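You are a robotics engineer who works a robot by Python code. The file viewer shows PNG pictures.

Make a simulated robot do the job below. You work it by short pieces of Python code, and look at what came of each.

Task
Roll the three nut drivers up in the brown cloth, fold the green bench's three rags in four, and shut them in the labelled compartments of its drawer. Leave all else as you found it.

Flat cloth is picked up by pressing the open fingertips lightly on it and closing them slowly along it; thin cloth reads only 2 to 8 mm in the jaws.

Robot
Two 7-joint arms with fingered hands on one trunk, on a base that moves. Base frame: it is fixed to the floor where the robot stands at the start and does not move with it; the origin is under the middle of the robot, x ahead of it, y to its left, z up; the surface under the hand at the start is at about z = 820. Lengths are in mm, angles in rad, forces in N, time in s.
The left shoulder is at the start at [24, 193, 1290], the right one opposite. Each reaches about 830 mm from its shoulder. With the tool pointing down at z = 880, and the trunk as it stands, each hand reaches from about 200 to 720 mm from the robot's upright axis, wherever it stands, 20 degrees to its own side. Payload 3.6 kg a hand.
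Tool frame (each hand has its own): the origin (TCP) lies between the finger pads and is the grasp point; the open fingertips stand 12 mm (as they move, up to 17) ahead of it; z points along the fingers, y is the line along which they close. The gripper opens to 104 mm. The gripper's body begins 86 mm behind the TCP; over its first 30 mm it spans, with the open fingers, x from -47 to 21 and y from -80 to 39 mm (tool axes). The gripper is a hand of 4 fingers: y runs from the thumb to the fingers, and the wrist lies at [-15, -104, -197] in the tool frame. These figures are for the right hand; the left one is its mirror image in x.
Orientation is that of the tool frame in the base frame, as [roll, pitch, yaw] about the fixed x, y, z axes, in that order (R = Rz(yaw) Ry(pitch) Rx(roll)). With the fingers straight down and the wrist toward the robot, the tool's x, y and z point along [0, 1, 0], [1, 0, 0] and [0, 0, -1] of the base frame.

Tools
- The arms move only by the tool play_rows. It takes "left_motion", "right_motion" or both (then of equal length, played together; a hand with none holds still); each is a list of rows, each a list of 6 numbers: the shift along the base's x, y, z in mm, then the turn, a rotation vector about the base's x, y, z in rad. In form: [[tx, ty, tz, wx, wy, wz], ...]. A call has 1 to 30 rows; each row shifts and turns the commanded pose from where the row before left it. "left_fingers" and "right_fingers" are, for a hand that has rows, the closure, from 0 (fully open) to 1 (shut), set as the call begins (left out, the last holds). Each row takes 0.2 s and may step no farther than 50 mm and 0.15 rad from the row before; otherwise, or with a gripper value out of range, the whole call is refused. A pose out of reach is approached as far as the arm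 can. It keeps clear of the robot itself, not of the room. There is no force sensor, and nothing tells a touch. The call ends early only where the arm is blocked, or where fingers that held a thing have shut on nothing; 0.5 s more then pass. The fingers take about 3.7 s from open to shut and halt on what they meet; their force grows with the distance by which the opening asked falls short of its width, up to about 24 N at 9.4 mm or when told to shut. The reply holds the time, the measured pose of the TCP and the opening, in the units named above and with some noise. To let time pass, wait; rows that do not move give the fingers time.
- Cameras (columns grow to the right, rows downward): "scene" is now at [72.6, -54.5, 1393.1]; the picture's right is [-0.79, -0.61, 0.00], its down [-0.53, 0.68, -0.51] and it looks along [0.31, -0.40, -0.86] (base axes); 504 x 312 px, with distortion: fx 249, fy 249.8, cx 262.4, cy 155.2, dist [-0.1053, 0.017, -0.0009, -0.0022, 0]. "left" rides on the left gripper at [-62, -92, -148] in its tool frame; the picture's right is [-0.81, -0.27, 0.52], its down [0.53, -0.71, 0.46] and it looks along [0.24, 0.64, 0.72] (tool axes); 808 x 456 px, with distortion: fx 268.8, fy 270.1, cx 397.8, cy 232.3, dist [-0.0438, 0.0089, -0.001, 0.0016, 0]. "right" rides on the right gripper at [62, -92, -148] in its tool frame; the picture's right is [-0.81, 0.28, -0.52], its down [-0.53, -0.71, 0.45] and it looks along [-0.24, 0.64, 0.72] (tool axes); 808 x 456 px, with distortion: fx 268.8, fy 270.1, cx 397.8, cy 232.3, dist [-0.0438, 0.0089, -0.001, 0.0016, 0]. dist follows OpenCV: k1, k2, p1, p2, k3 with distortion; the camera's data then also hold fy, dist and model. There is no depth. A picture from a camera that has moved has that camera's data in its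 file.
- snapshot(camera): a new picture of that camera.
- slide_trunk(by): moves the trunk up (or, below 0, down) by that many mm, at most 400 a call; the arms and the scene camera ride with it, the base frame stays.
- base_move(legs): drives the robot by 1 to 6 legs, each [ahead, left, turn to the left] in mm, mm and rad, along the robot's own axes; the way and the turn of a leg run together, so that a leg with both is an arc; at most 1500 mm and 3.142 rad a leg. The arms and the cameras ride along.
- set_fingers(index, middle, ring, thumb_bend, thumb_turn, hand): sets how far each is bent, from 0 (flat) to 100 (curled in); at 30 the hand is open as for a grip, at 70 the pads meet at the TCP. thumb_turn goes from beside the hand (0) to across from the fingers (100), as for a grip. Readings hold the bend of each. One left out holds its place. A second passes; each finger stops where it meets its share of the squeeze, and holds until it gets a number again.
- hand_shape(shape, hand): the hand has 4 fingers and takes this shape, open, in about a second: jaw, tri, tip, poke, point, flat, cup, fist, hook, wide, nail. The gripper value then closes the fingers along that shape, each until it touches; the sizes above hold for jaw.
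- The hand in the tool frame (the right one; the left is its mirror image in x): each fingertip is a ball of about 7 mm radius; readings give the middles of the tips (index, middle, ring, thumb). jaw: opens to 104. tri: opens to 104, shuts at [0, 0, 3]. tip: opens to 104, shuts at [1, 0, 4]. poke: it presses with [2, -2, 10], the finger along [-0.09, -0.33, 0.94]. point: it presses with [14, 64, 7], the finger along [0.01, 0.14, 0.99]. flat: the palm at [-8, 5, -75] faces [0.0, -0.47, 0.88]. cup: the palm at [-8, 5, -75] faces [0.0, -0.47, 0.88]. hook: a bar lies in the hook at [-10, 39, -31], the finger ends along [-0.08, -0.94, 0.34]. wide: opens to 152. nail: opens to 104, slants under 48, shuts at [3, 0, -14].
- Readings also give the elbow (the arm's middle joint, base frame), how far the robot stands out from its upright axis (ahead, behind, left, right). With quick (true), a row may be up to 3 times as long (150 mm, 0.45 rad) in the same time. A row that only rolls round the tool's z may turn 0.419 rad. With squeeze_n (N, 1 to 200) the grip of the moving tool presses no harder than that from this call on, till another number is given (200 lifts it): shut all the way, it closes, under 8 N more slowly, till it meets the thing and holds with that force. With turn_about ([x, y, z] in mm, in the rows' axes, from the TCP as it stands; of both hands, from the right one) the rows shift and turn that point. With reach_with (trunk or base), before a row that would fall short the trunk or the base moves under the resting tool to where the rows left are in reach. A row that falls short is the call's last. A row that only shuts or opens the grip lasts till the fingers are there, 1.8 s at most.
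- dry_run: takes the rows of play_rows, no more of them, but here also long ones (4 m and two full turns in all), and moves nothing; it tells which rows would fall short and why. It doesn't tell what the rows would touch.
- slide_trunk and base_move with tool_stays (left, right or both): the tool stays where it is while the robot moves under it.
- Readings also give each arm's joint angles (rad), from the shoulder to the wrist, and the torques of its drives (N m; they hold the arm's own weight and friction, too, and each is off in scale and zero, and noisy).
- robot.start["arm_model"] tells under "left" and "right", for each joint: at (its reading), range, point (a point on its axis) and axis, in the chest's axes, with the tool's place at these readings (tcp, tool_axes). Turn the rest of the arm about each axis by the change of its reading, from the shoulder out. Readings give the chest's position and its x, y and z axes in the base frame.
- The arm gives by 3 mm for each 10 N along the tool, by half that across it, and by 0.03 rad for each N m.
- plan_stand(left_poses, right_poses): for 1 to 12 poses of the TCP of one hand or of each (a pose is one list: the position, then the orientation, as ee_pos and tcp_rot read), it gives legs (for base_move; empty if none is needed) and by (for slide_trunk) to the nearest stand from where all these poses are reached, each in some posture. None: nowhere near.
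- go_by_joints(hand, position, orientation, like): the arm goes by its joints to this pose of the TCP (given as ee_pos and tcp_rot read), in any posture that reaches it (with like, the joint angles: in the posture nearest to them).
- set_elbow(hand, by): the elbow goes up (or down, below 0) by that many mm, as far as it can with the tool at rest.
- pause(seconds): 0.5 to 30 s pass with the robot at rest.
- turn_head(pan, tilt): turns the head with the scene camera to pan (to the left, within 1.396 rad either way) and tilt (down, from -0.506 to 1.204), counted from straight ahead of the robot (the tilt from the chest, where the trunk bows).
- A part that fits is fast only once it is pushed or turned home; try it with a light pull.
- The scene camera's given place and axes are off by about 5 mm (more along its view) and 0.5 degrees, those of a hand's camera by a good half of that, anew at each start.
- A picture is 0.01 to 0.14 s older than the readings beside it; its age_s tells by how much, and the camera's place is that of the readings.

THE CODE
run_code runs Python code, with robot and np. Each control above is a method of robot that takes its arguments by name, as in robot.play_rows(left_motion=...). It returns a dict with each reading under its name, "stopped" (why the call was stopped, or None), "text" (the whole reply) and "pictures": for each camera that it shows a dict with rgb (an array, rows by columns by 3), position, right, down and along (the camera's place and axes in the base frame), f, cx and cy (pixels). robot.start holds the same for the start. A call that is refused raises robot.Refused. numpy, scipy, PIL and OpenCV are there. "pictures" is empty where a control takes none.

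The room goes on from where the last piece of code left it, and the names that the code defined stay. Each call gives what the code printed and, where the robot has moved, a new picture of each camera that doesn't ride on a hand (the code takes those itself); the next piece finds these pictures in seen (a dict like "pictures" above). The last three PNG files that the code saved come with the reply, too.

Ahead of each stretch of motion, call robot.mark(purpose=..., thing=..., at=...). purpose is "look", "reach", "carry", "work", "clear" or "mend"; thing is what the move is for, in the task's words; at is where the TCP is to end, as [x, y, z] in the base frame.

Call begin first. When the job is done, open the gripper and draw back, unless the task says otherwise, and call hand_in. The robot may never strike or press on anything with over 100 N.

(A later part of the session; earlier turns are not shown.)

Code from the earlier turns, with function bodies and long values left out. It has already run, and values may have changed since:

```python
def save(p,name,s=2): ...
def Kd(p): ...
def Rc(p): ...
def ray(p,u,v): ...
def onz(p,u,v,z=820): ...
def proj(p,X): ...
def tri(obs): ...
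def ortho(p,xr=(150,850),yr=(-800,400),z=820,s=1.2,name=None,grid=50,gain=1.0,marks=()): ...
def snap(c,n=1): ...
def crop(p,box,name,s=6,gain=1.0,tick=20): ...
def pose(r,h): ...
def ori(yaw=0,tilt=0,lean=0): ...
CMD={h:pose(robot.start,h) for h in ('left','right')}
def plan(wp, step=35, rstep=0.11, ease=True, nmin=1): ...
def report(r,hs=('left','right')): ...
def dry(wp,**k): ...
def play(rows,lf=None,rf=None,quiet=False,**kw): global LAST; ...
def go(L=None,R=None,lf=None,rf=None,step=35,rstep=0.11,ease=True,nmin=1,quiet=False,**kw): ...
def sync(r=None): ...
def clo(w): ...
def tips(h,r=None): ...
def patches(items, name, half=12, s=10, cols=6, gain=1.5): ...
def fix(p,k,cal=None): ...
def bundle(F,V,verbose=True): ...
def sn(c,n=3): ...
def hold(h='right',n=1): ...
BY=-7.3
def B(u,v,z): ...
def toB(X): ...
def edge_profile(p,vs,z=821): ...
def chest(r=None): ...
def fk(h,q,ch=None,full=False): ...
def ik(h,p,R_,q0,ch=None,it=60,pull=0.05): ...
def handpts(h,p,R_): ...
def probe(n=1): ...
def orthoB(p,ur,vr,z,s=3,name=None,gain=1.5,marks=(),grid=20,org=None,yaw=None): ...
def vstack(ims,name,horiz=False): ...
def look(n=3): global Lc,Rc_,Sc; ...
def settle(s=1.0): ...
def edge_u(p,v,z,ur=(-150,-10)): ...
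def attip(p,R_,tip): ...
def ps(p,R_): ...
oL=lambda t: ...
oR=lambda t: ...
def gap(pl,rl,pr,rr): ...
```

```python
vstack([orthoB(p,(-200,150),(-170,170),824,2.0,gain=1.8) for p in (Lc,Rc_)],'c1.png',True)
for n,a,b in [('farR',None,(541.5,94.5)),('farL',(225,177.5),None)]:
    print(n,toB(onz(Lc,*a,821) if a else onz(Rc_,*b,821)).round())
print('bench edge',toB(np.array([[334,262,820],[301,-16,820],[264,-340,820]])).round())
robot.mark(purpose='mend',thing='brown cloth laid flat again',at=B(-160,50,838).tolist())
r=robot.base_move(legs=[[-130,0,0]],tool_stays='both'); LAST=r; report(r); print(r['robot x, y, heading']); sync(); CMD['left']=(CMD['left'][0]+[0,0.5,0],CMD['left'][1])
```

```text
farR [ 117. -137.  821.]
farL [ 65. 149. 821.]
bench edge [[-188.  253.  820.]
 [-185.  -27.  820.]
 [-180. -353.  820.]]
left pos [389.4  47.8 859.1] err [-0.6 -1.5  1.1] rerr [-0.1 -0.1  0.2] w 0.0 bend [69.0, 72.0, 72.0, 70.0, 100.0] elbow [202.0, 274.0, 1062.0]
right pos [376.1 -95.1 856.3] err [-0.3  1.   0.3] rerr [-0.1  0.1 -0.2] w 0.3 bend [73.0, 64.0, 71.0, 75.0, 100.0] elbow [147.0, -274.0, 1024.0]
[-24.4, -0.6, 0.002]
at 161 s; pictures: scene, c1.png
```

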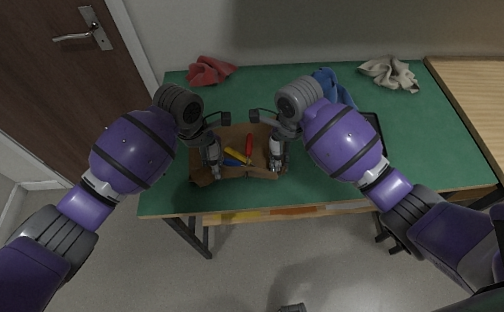

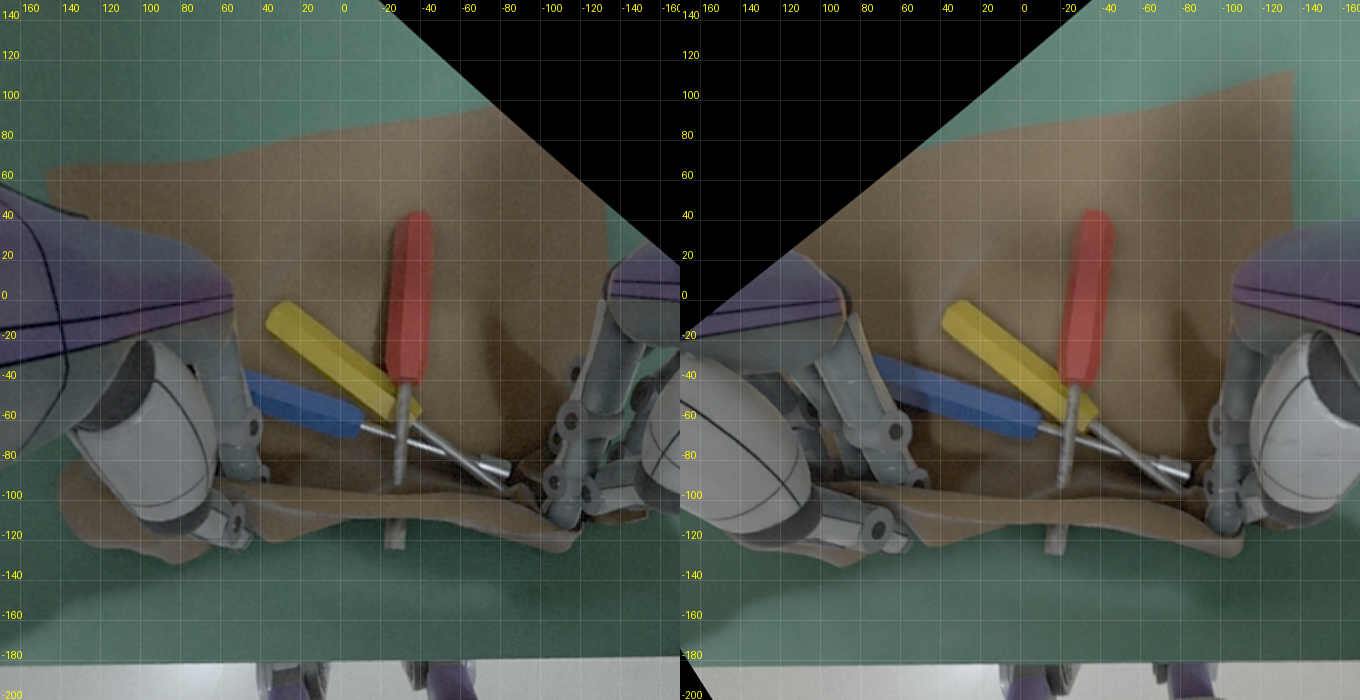

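```python
r=go(L=[(B(-116,48,848),oL(22)),(B(-122,47,840),oL(8))],R=[(B(-128,-95,850),oR(22)),(B(-148,-93,842),oR(10))],step=6,rstep=0.07)
robot.mark(purpose='clear',thing='brown cloth edge',at=B(-150,62,875).tolist())
r=go(L=[(B(-124,48,841),oL(8))],lf=clo(24),nmin=5,quiet=True)
r=go(L=[(B(-140,52,850),oL(8)),(B(-158,62,880),oL(5))],lf=clo(34),step=8)
settle(); look(5); save(Lc,'left.png'); save(Rc_,'right.png'); crop(Sc,(170,110,320,230),'c3.png',8,1.8)
```

```text
left pos [373.3  48.8 839.9] err [ 0.4 -0.7 -0.1] rerr [0.  0.1 0.1] w 0.0 bend [70.0, 72.0, 72.0, 70.0, 100.0] elbow [125.0, 327.0, 1034.0]
right pos [330.7 -85.6 841.7] err [ 1.4  0.4 -0.3] rerr [ 0.2 -0.1 -0. ] w 0.3 bend [73.0, 64.0, 71.0, 75.0, 100.0] elbow [46.0, -311.0, 1002.0]
["left joints allow a turn about the tool's z of: [3.491, -1.222]", "right joints allow a turn about the tool's z of: [1.047, -4.014]"]
left pos [338.9  68.1 879.8] err [-0.2 -0.9 -0.2] rerr [-0.1 -0.2  0.2] w 34.2 bend [57.0, 57.0, 57.0, 57.0, 100.0] elbow [100.0, 361.0, 1043.0]
["left joints allow a turn about the tool's z of: [4.014, -1.047]"]
at 168 s; pictures: scene, left.png, right.png, c3.png
```

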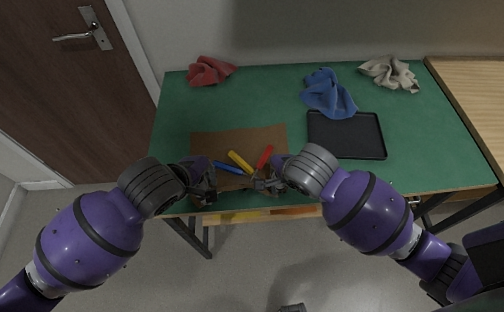

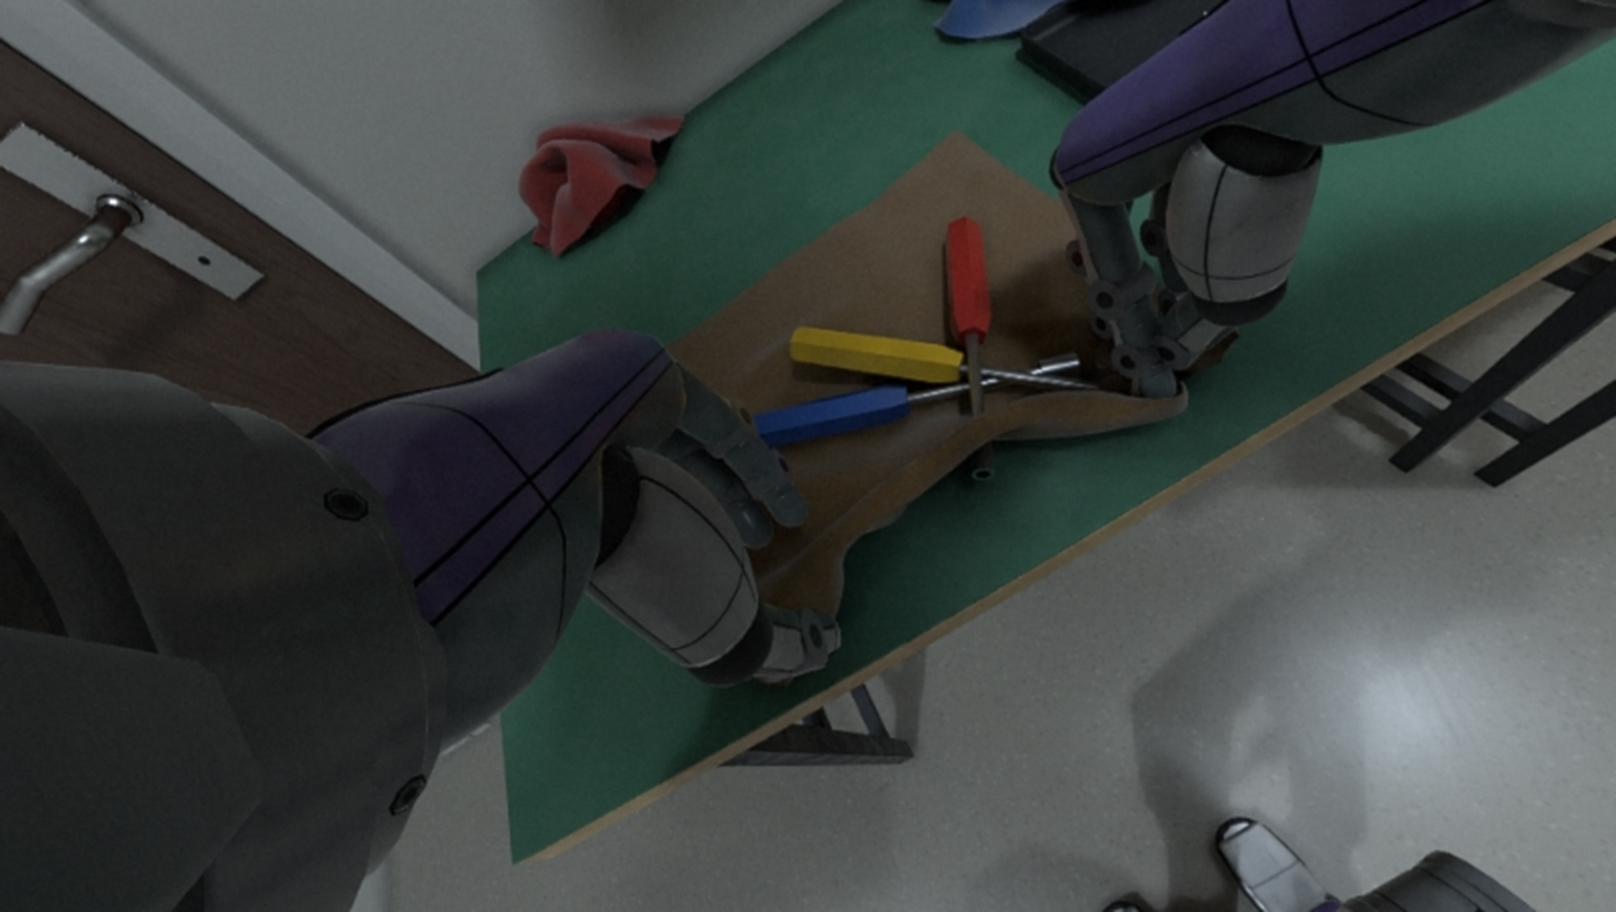

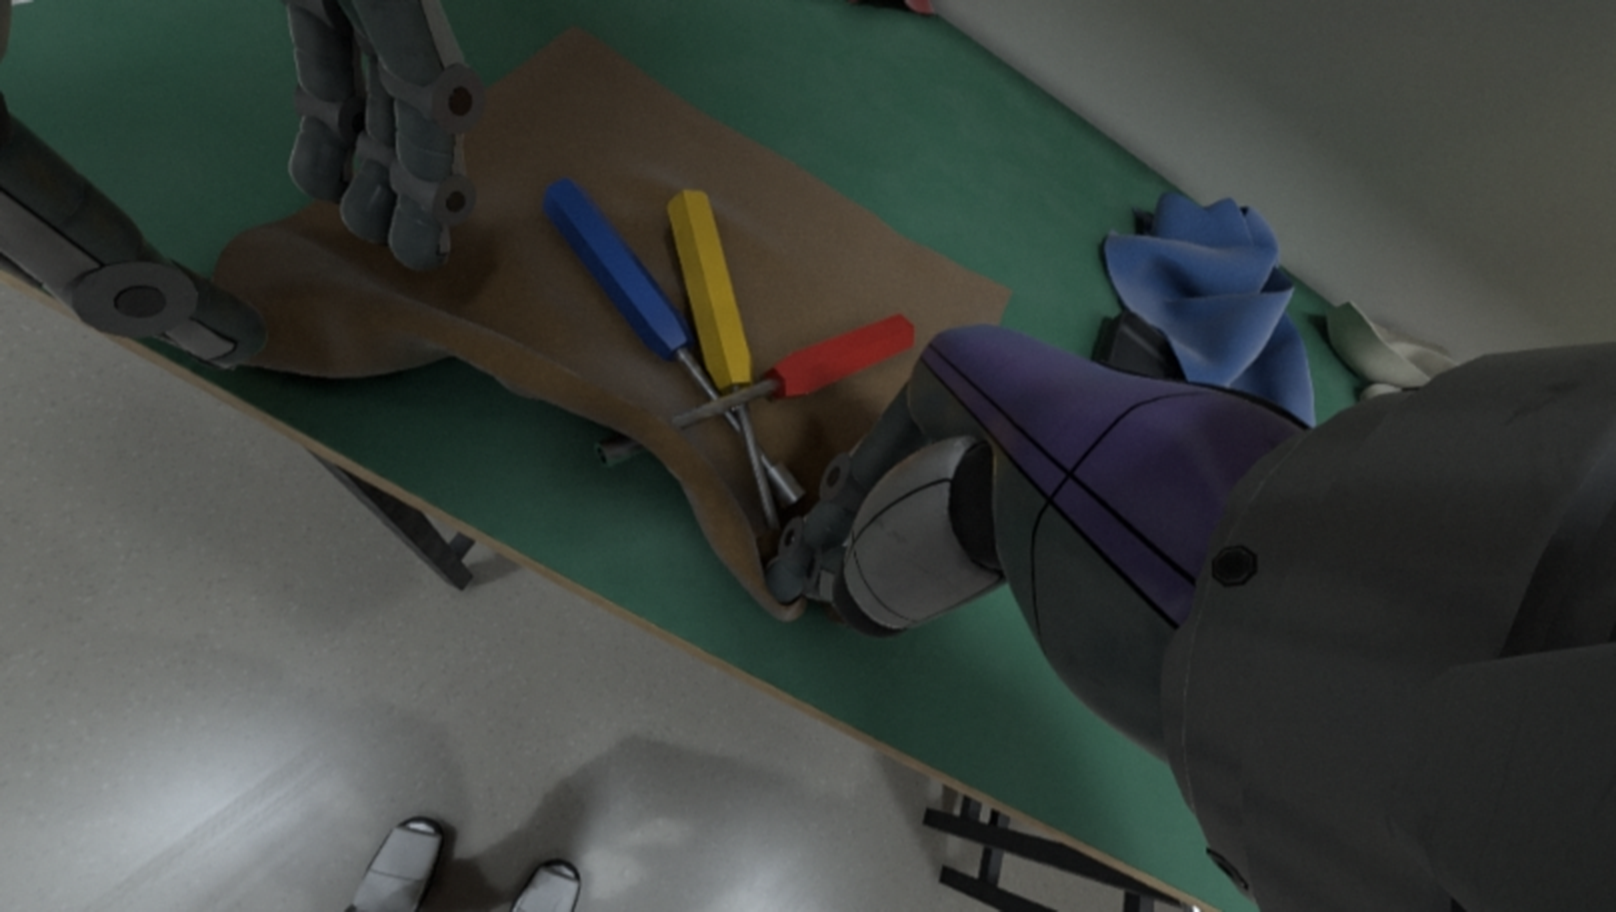

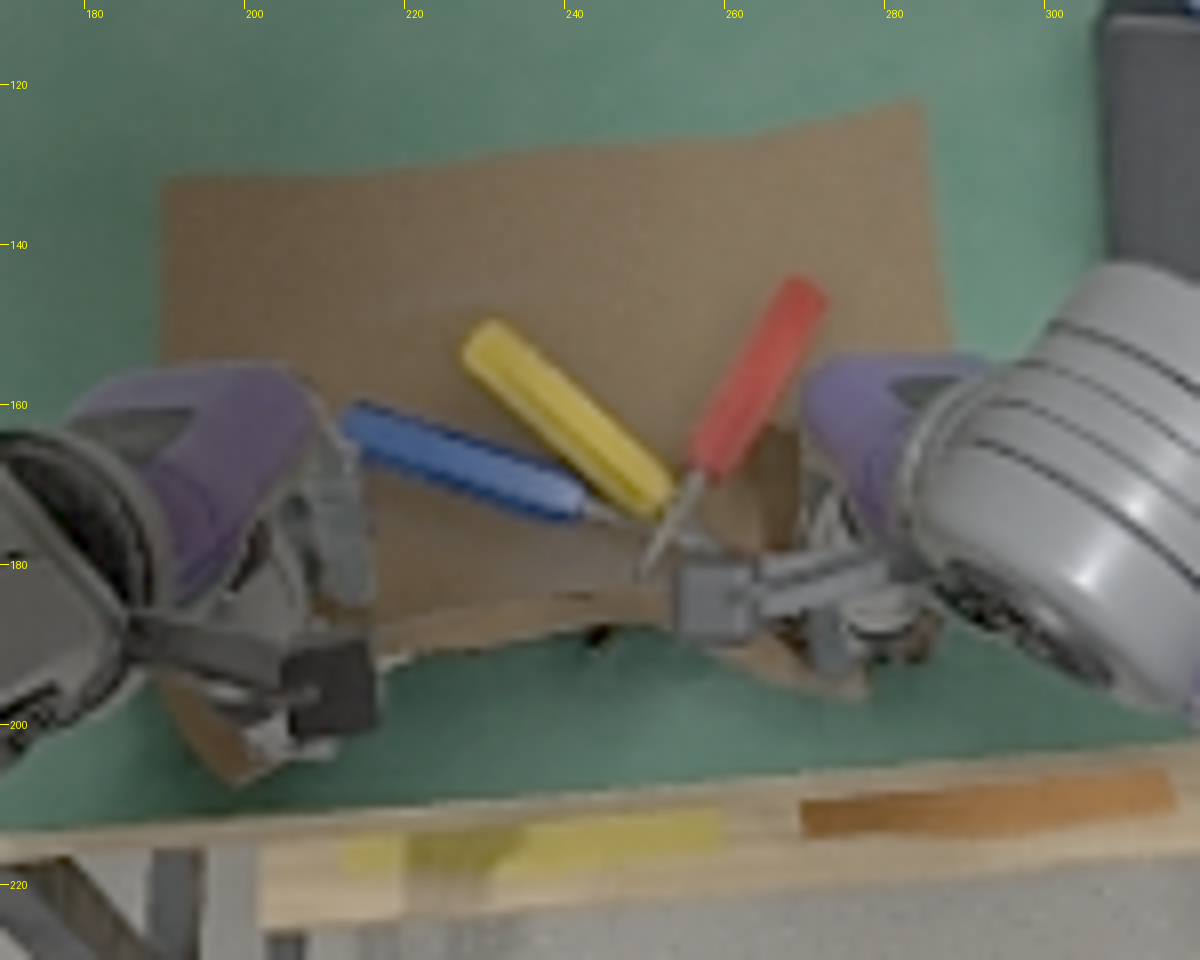

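```python
look(6)
pts={'red butt':((482,111),(454,165)),'red j':((486,168),(388.5,192)),'red end':((491,236),(301,226)),'red pierce':((488.5,206),(337,211)),
'yel butt':((397,173),(344,97)),'yel j':((479,185),(368,194)),'yel pierce':((549,193),(386,264)),
'blue j':((452,199),(340,175)),'blue end':((538,182),(396,248))}
patches([(k,p,*uv) for k,v in pts.items() for p,uv in zip((Lc,Rc_),v)],'c1.png',half=14,s=8,gain=2)
Q={}
for k,(a,b) in pts.items():
    X,e=tri([(Lc,*a),(Rc_,*b)]); Q[k]=X; print(k,toB(X).round(1),e)
print('blue butt',toB(onz(Rc_,279,97,831)).round(1))
```

```text
red butt [ -6.3 -97.5 830. ] [0.1, 0.1]
red j [-81.3 -55.  835. ] [0.1, 0.1]
red end [-149.4  -17.5  846.2] [0.2, 0.2]
red pierce [-126.1  -30.8  846.5] [0.9, 0.9]
yel butt [-31.9  18.6 847.2] [1.7, 1.7]
yel j [-88.9 -41.5 828.2] [0.0, 0.0]
yel pierce [-135.6  -80.2  830.7] [0.1, 0.1]
blue j [-84.8 -13.5 825.5] [0.5, 0.5]
blue end [-118.8  -82.1  827.6] [0.4, 0.4]
blue butt [-53.5  65.4 831. ]
at 168 s; pictures: c1.png
```

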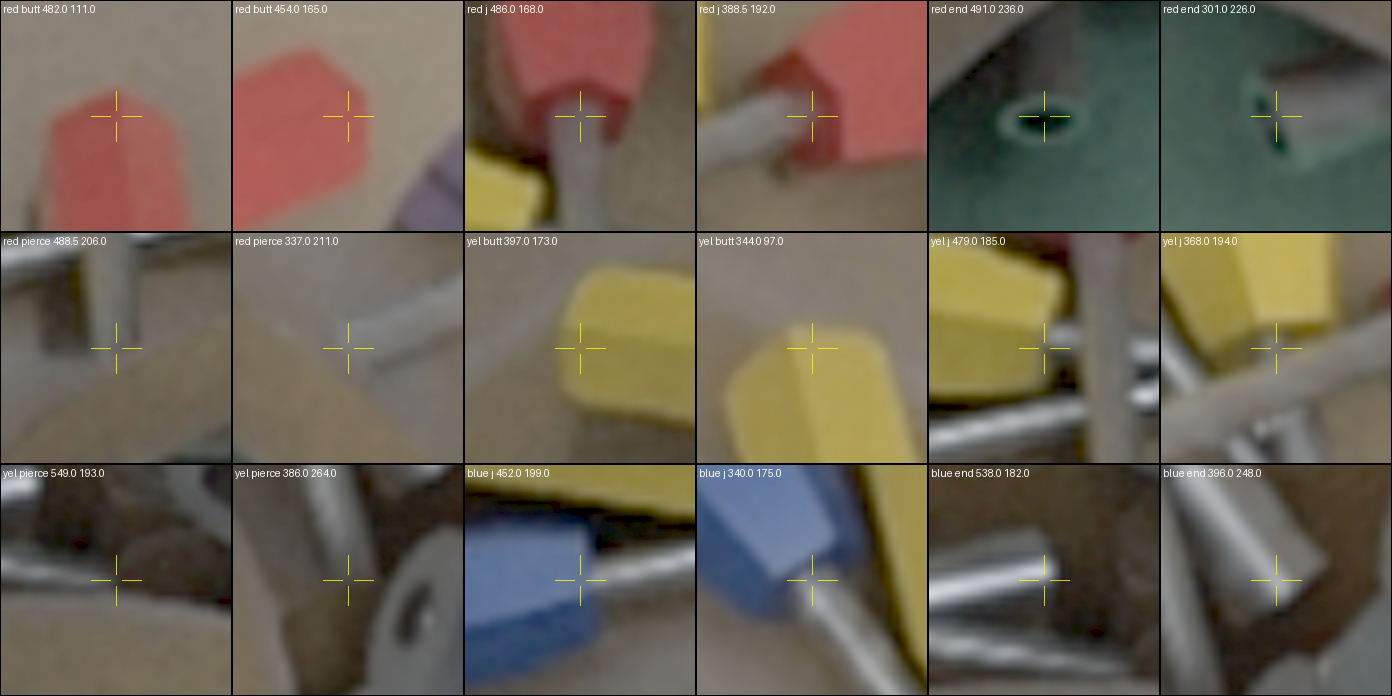

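```python
o1=ori(BY-95)
wl=[(B(-110,20,895),ori(BY-45)),(B(-50,-70,885),o1),(B(-45,-84,862),o1)]
wr=[(B(-148,-93,842),oR(3)),(B(-148,-93,843),oR(-8)),(B(-148,-93,843),oR(-10))]
r=dry({'left':wl+[(B(-45,-84,837),o1)],'right':wr+[wr[-1]]}); print([gap(*a,*b) for a,b in zip(wl,wr)])
```

```text
dry 19 every row is in reach
left fingertips at the last pose, as now bent (base frame): [[422.0, -113.0, 833.0], [439.0, -116.0, 833.0], [454.0, -121.0, 837.0], [438.0, -66.0, 834.0]]
right fingertips at the last pose, as now bent (base frame): [[322.0, -80.0, 842.0], [345.0, -98.0, 840.0], [330.0, -114.0, 840.0], [333.0, -91.0, 845.0]]
[(np.float64(77.0), np.float64(105.0)), (np.float64(45.0), np.float64(186.0)), (np.float64(37.0), np.float64(185.0))]
at 168 s; pictures: scene
```

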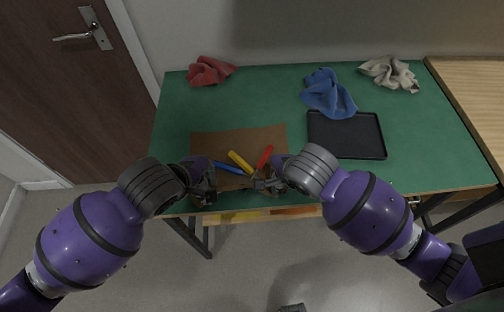

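```python
robot.mark(purpose='mend',thing='red nut driver out of the cloth',at=B(-45,-84,837).tolist())
r=go(L=wl,R=wr,lf=clo(44),step=[30,30,12])
look(4); vstack([orthoB(p,(-190,60),(-170,110),834,2.6,gain=1.8,marks=tips('left')) for p in (Lc,Rc_)],'c1.png',True); save(Lc,'left.png')
```

```text
left pos [432.3 -90.9 861.4] err [-0.3 -0.7 -0.6] rerr [-0.2  0.   0.1] w 43.1 bend [53.0, 53.0, 53.0, 55.0, 100.0] elbow [258.0, 200.0, 1107.0]
right pos [330.1 -85.5 843. ] err [0.8 0.5 0. ] rerr [ 0.3 -0.  -0.1] w 0.3 bend [73.0, 64.0, 71.0, 75.0, 100.0] elbow [-11.0, -322.0, 1005.0]
["left joints allow a turn about the tool's z of: [0.524, -2.618]", "right joints allow a turn about the tool's z of: [0.698, -1.571]"]
at 172 s; pictures: scene, c1.png, left.png
```

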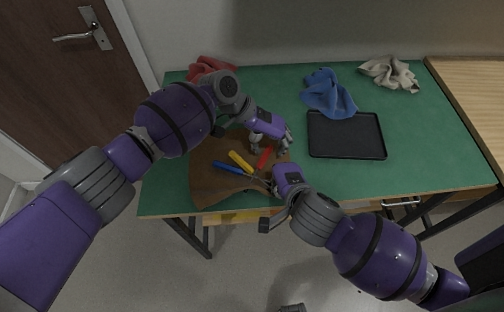

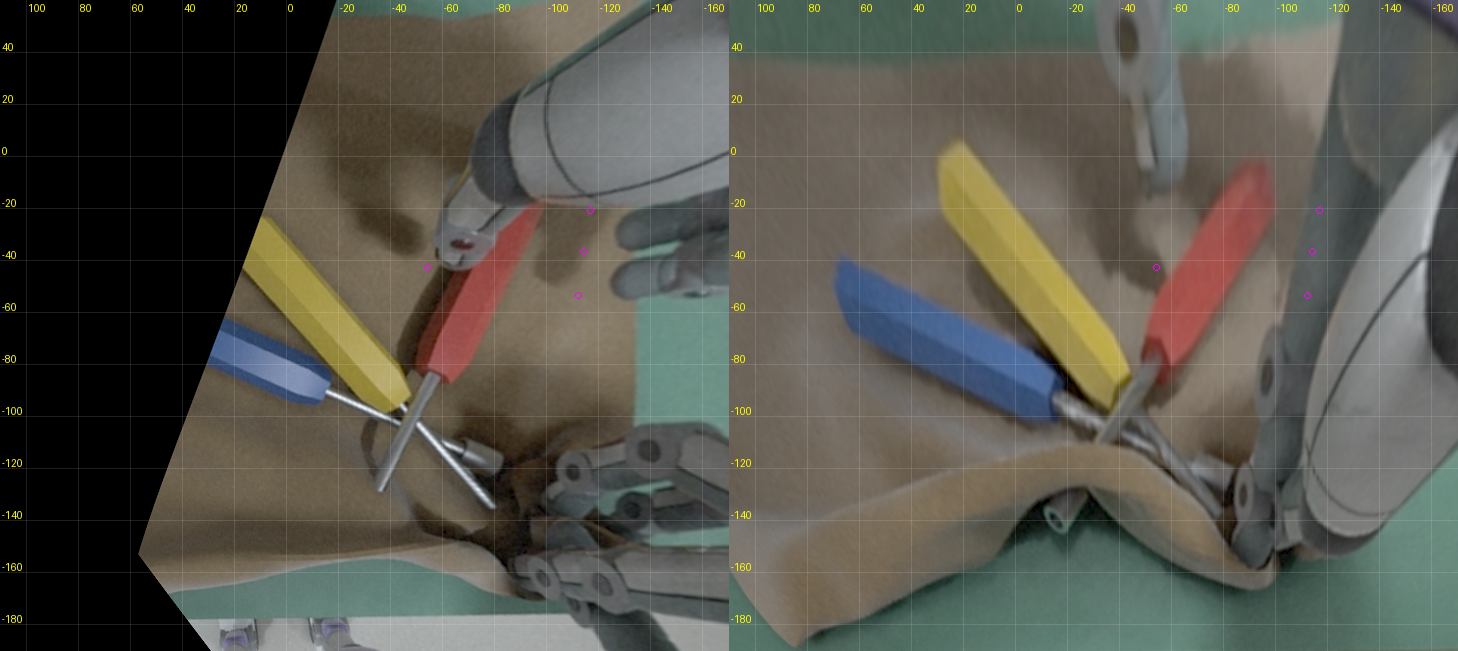

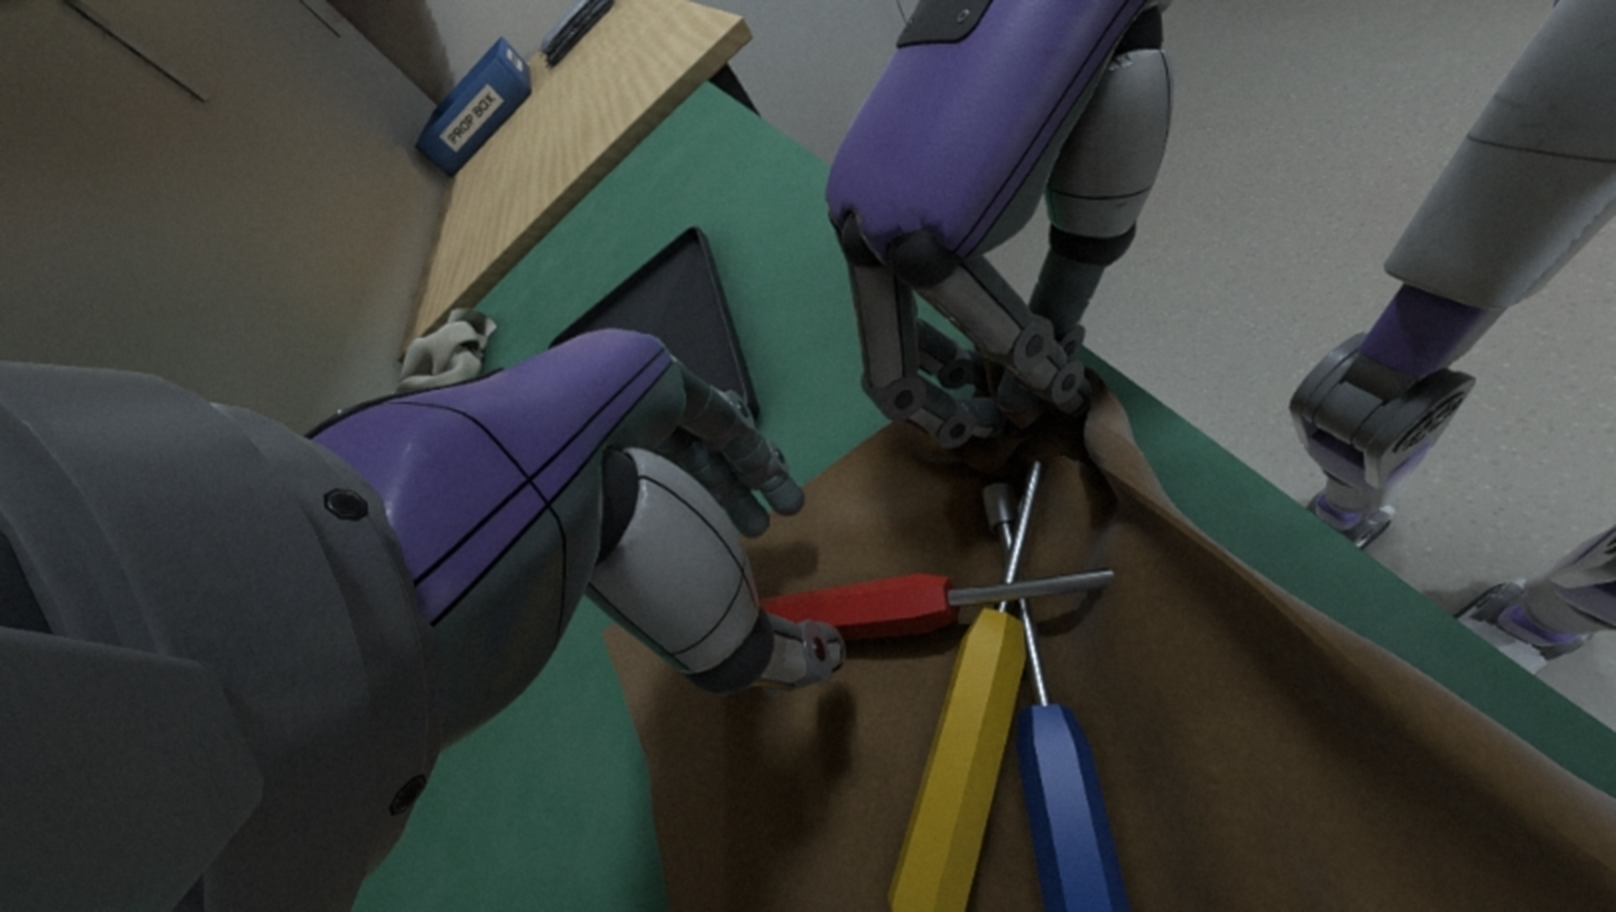

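```python
o1=ori(BY-113); wl=[(B(-44,-79,850),o1),(B(-44,-77,838),o1)]
r=dry({'left':wl})
if 'every row' in r['text']:
    r=go(L=wl,lf=clo(36),step=8)
    if abs(r['left_ee_pos'][2]-838)<1.5:
        r=play(hold('left'),lf=1,squeeze_n=20); print(r['left_fingertips'])
look(3); save(Lc,'left.png')
```

```text
dry 4 every row is in reach
left fingertips at the last pose, as now bent (base frame): [[415.0, -106.0, 834.0], [429.0, -114.0, 834.0], [443.0, -123.0, 838.0], [450.0, -58.0, 835.0]]
left pos [434.6 -83.4 837.8] err [ 0.1 -0.  -0.2] rerr [ 0.   0.1 -0. ] w 35.8 bend [56.0, 57.0, 56.0, 56.0, 100.0] elbow [270.0, 144.0, 1133.0]
["left joints allow a turn about the tool's z of: [0.0, -3.142]"]
left pos [434.7 -83.1 838. ] err [0.2 0.3 0. ] rerr [ 0.   0.1 -0. ] w 12.3 bend [66.0, 67.0, 68.0, 63.0, 100.0] elbow [270.0, 145.0, 1133.0]
["left joints allow a turn about the tool's z of: [0.0, -3.142]"]
[[-6.1, 12.7, 3.7], [12.3, 11.7, 4.0], [27.3, 10.2, -0.2], [-0.7, -17.1, 2.8]]
at 176 s; pictures: scene, left.png
```

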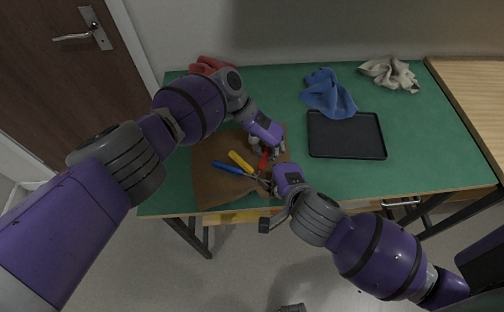

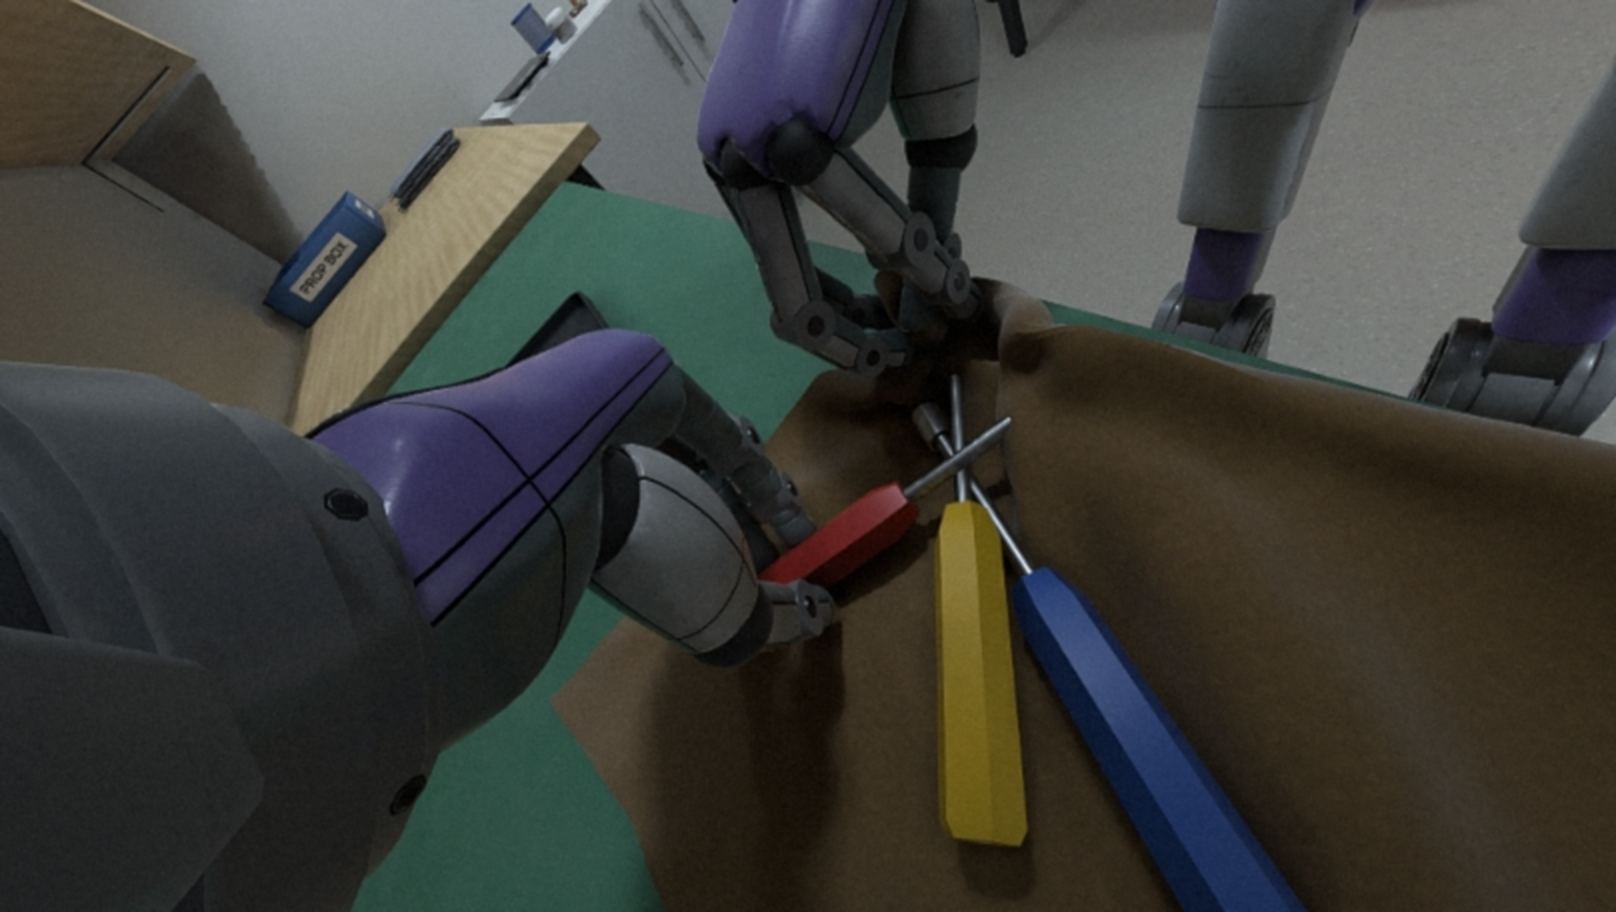

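```python
pv=np.array([-124,-33.]); p0=toB(CMD['left'][0]); rad=np.hypot(*(p0[:2]-pv)); a0=np.degrees(np.arctan2(p0[1]-pv[1],p0[0]-pv[0])); print(rad,a0)
def arc(a,z,rr=rad): return (B(pv[0]+rr*np.cos(np.radians(a)),pv[1]+rr*np.sin(np.radians(a)),z),ori(BY-113+(a-a0)))
wl=[arc(a0+2,852),arc(a0+15,862),arc(a0+40,863),arc(a0+65,863),arc(62,863)]
r=go(L=wl,step=14,rstep=0.13)
for d in (15,28,40,50):
    r=go(L=[arc(62,863,rad+d)],step=5,quiet=True); e=pose(r,'left')[0]-CMD['left'][0]; e2=pose(r,'right')[0]-CMD['right'][0]; print(d,e.round(1),e2.round(1),r['left_gripper_width'],r['left_joint torques'])
    if np.linalg.norm(e)>2.5: break
look(3); save(Lc,'left.png'); save(Rc_,'right.png')
```

```text
91.30169768410663 -28.810793742973072
left pos [413.5  45.3 862.6] err [ 0.   0.4 -0.4] rerr [-0.1 -0.2 -0. ] w 9.5 bend [66.0, 66.0, 68.0, 64.0, 100.0] elbow [174.0, 353.0, 1081.0]
["left joints allow a turn about the tool's z of: [3.316, -2.094]"]
15 [-0.5 -1.4 -0.4] [1.4 1.1 0.6] 8.7 [13.93, 2.63, 8.43, 3.09, -0.7, 0.51, -0.13]
28 [-2.5 -2.8 -0.3] [2.1 2.1 1.2] 8.4 [14.42, 4.03, 9.43, 1.62, -1.33, 0.18, -0.24]
at 183 s; pictures: scene, left.png, right.png
```

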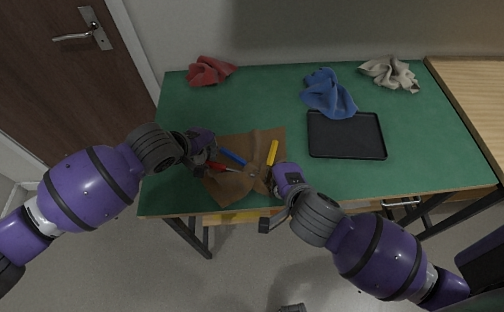

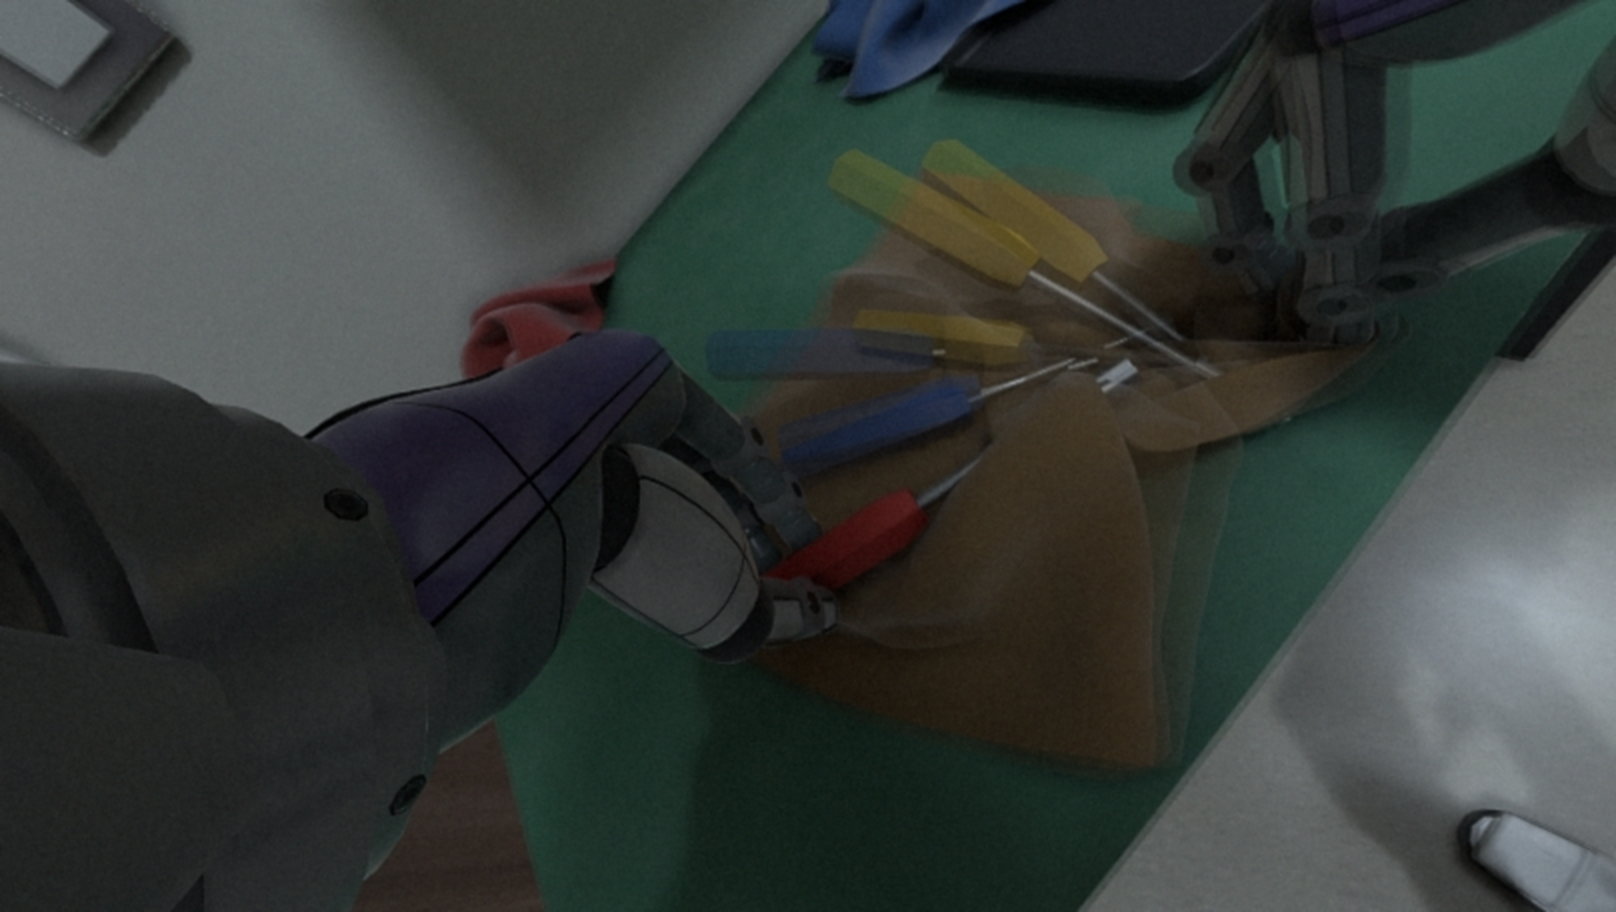

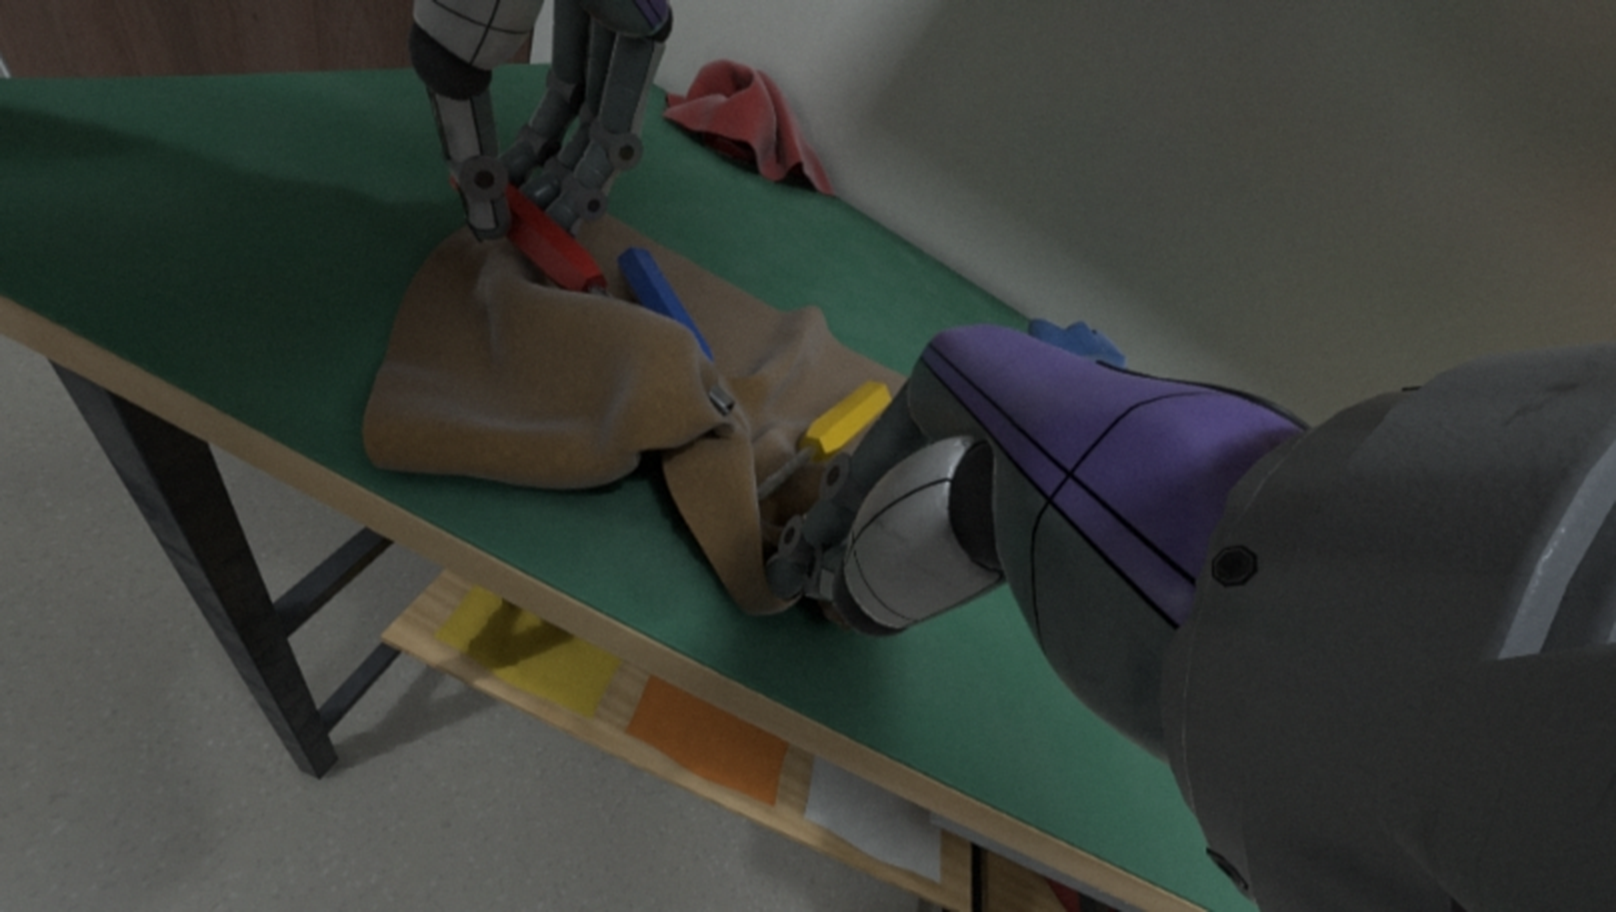

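```python
ims=[]
for i in range(3):
    p=sn('left',1); ims.append(crop(p,(330,50,730,400),'tmp.png',2,1.8)); settle(0.3)
vstack(ims[:2],'c1.png',True)
p=sn('right',1); crop(p,(160,60,480,340),'c2.png',4,1.8)
r=robot.pause(seconds=0.5); LAST=r; report(r)
```

```text
left pos [429.4  67.2 862.5] err [-0.3 -0.6 -0.5] rerr [-0.  -0.1 -0.2] w 7.6 bend [66.0, 66.0, 68.0, 65.0, 100.0] elbow [174.0, 363.0, 1090.0]
right pos [330.1 -85.5 842.9] err [ 0.8  0.5 -0.1] rerr [ 0.3 -0.  -0.2] w 0.3 bend [73.0, 63.0, 71.0, 76.0, 100.0] elbow [-11.0, -322.0, 1004.0]
at 192 s; pictures: scene, tmp.png, c1.png, c2.png
```

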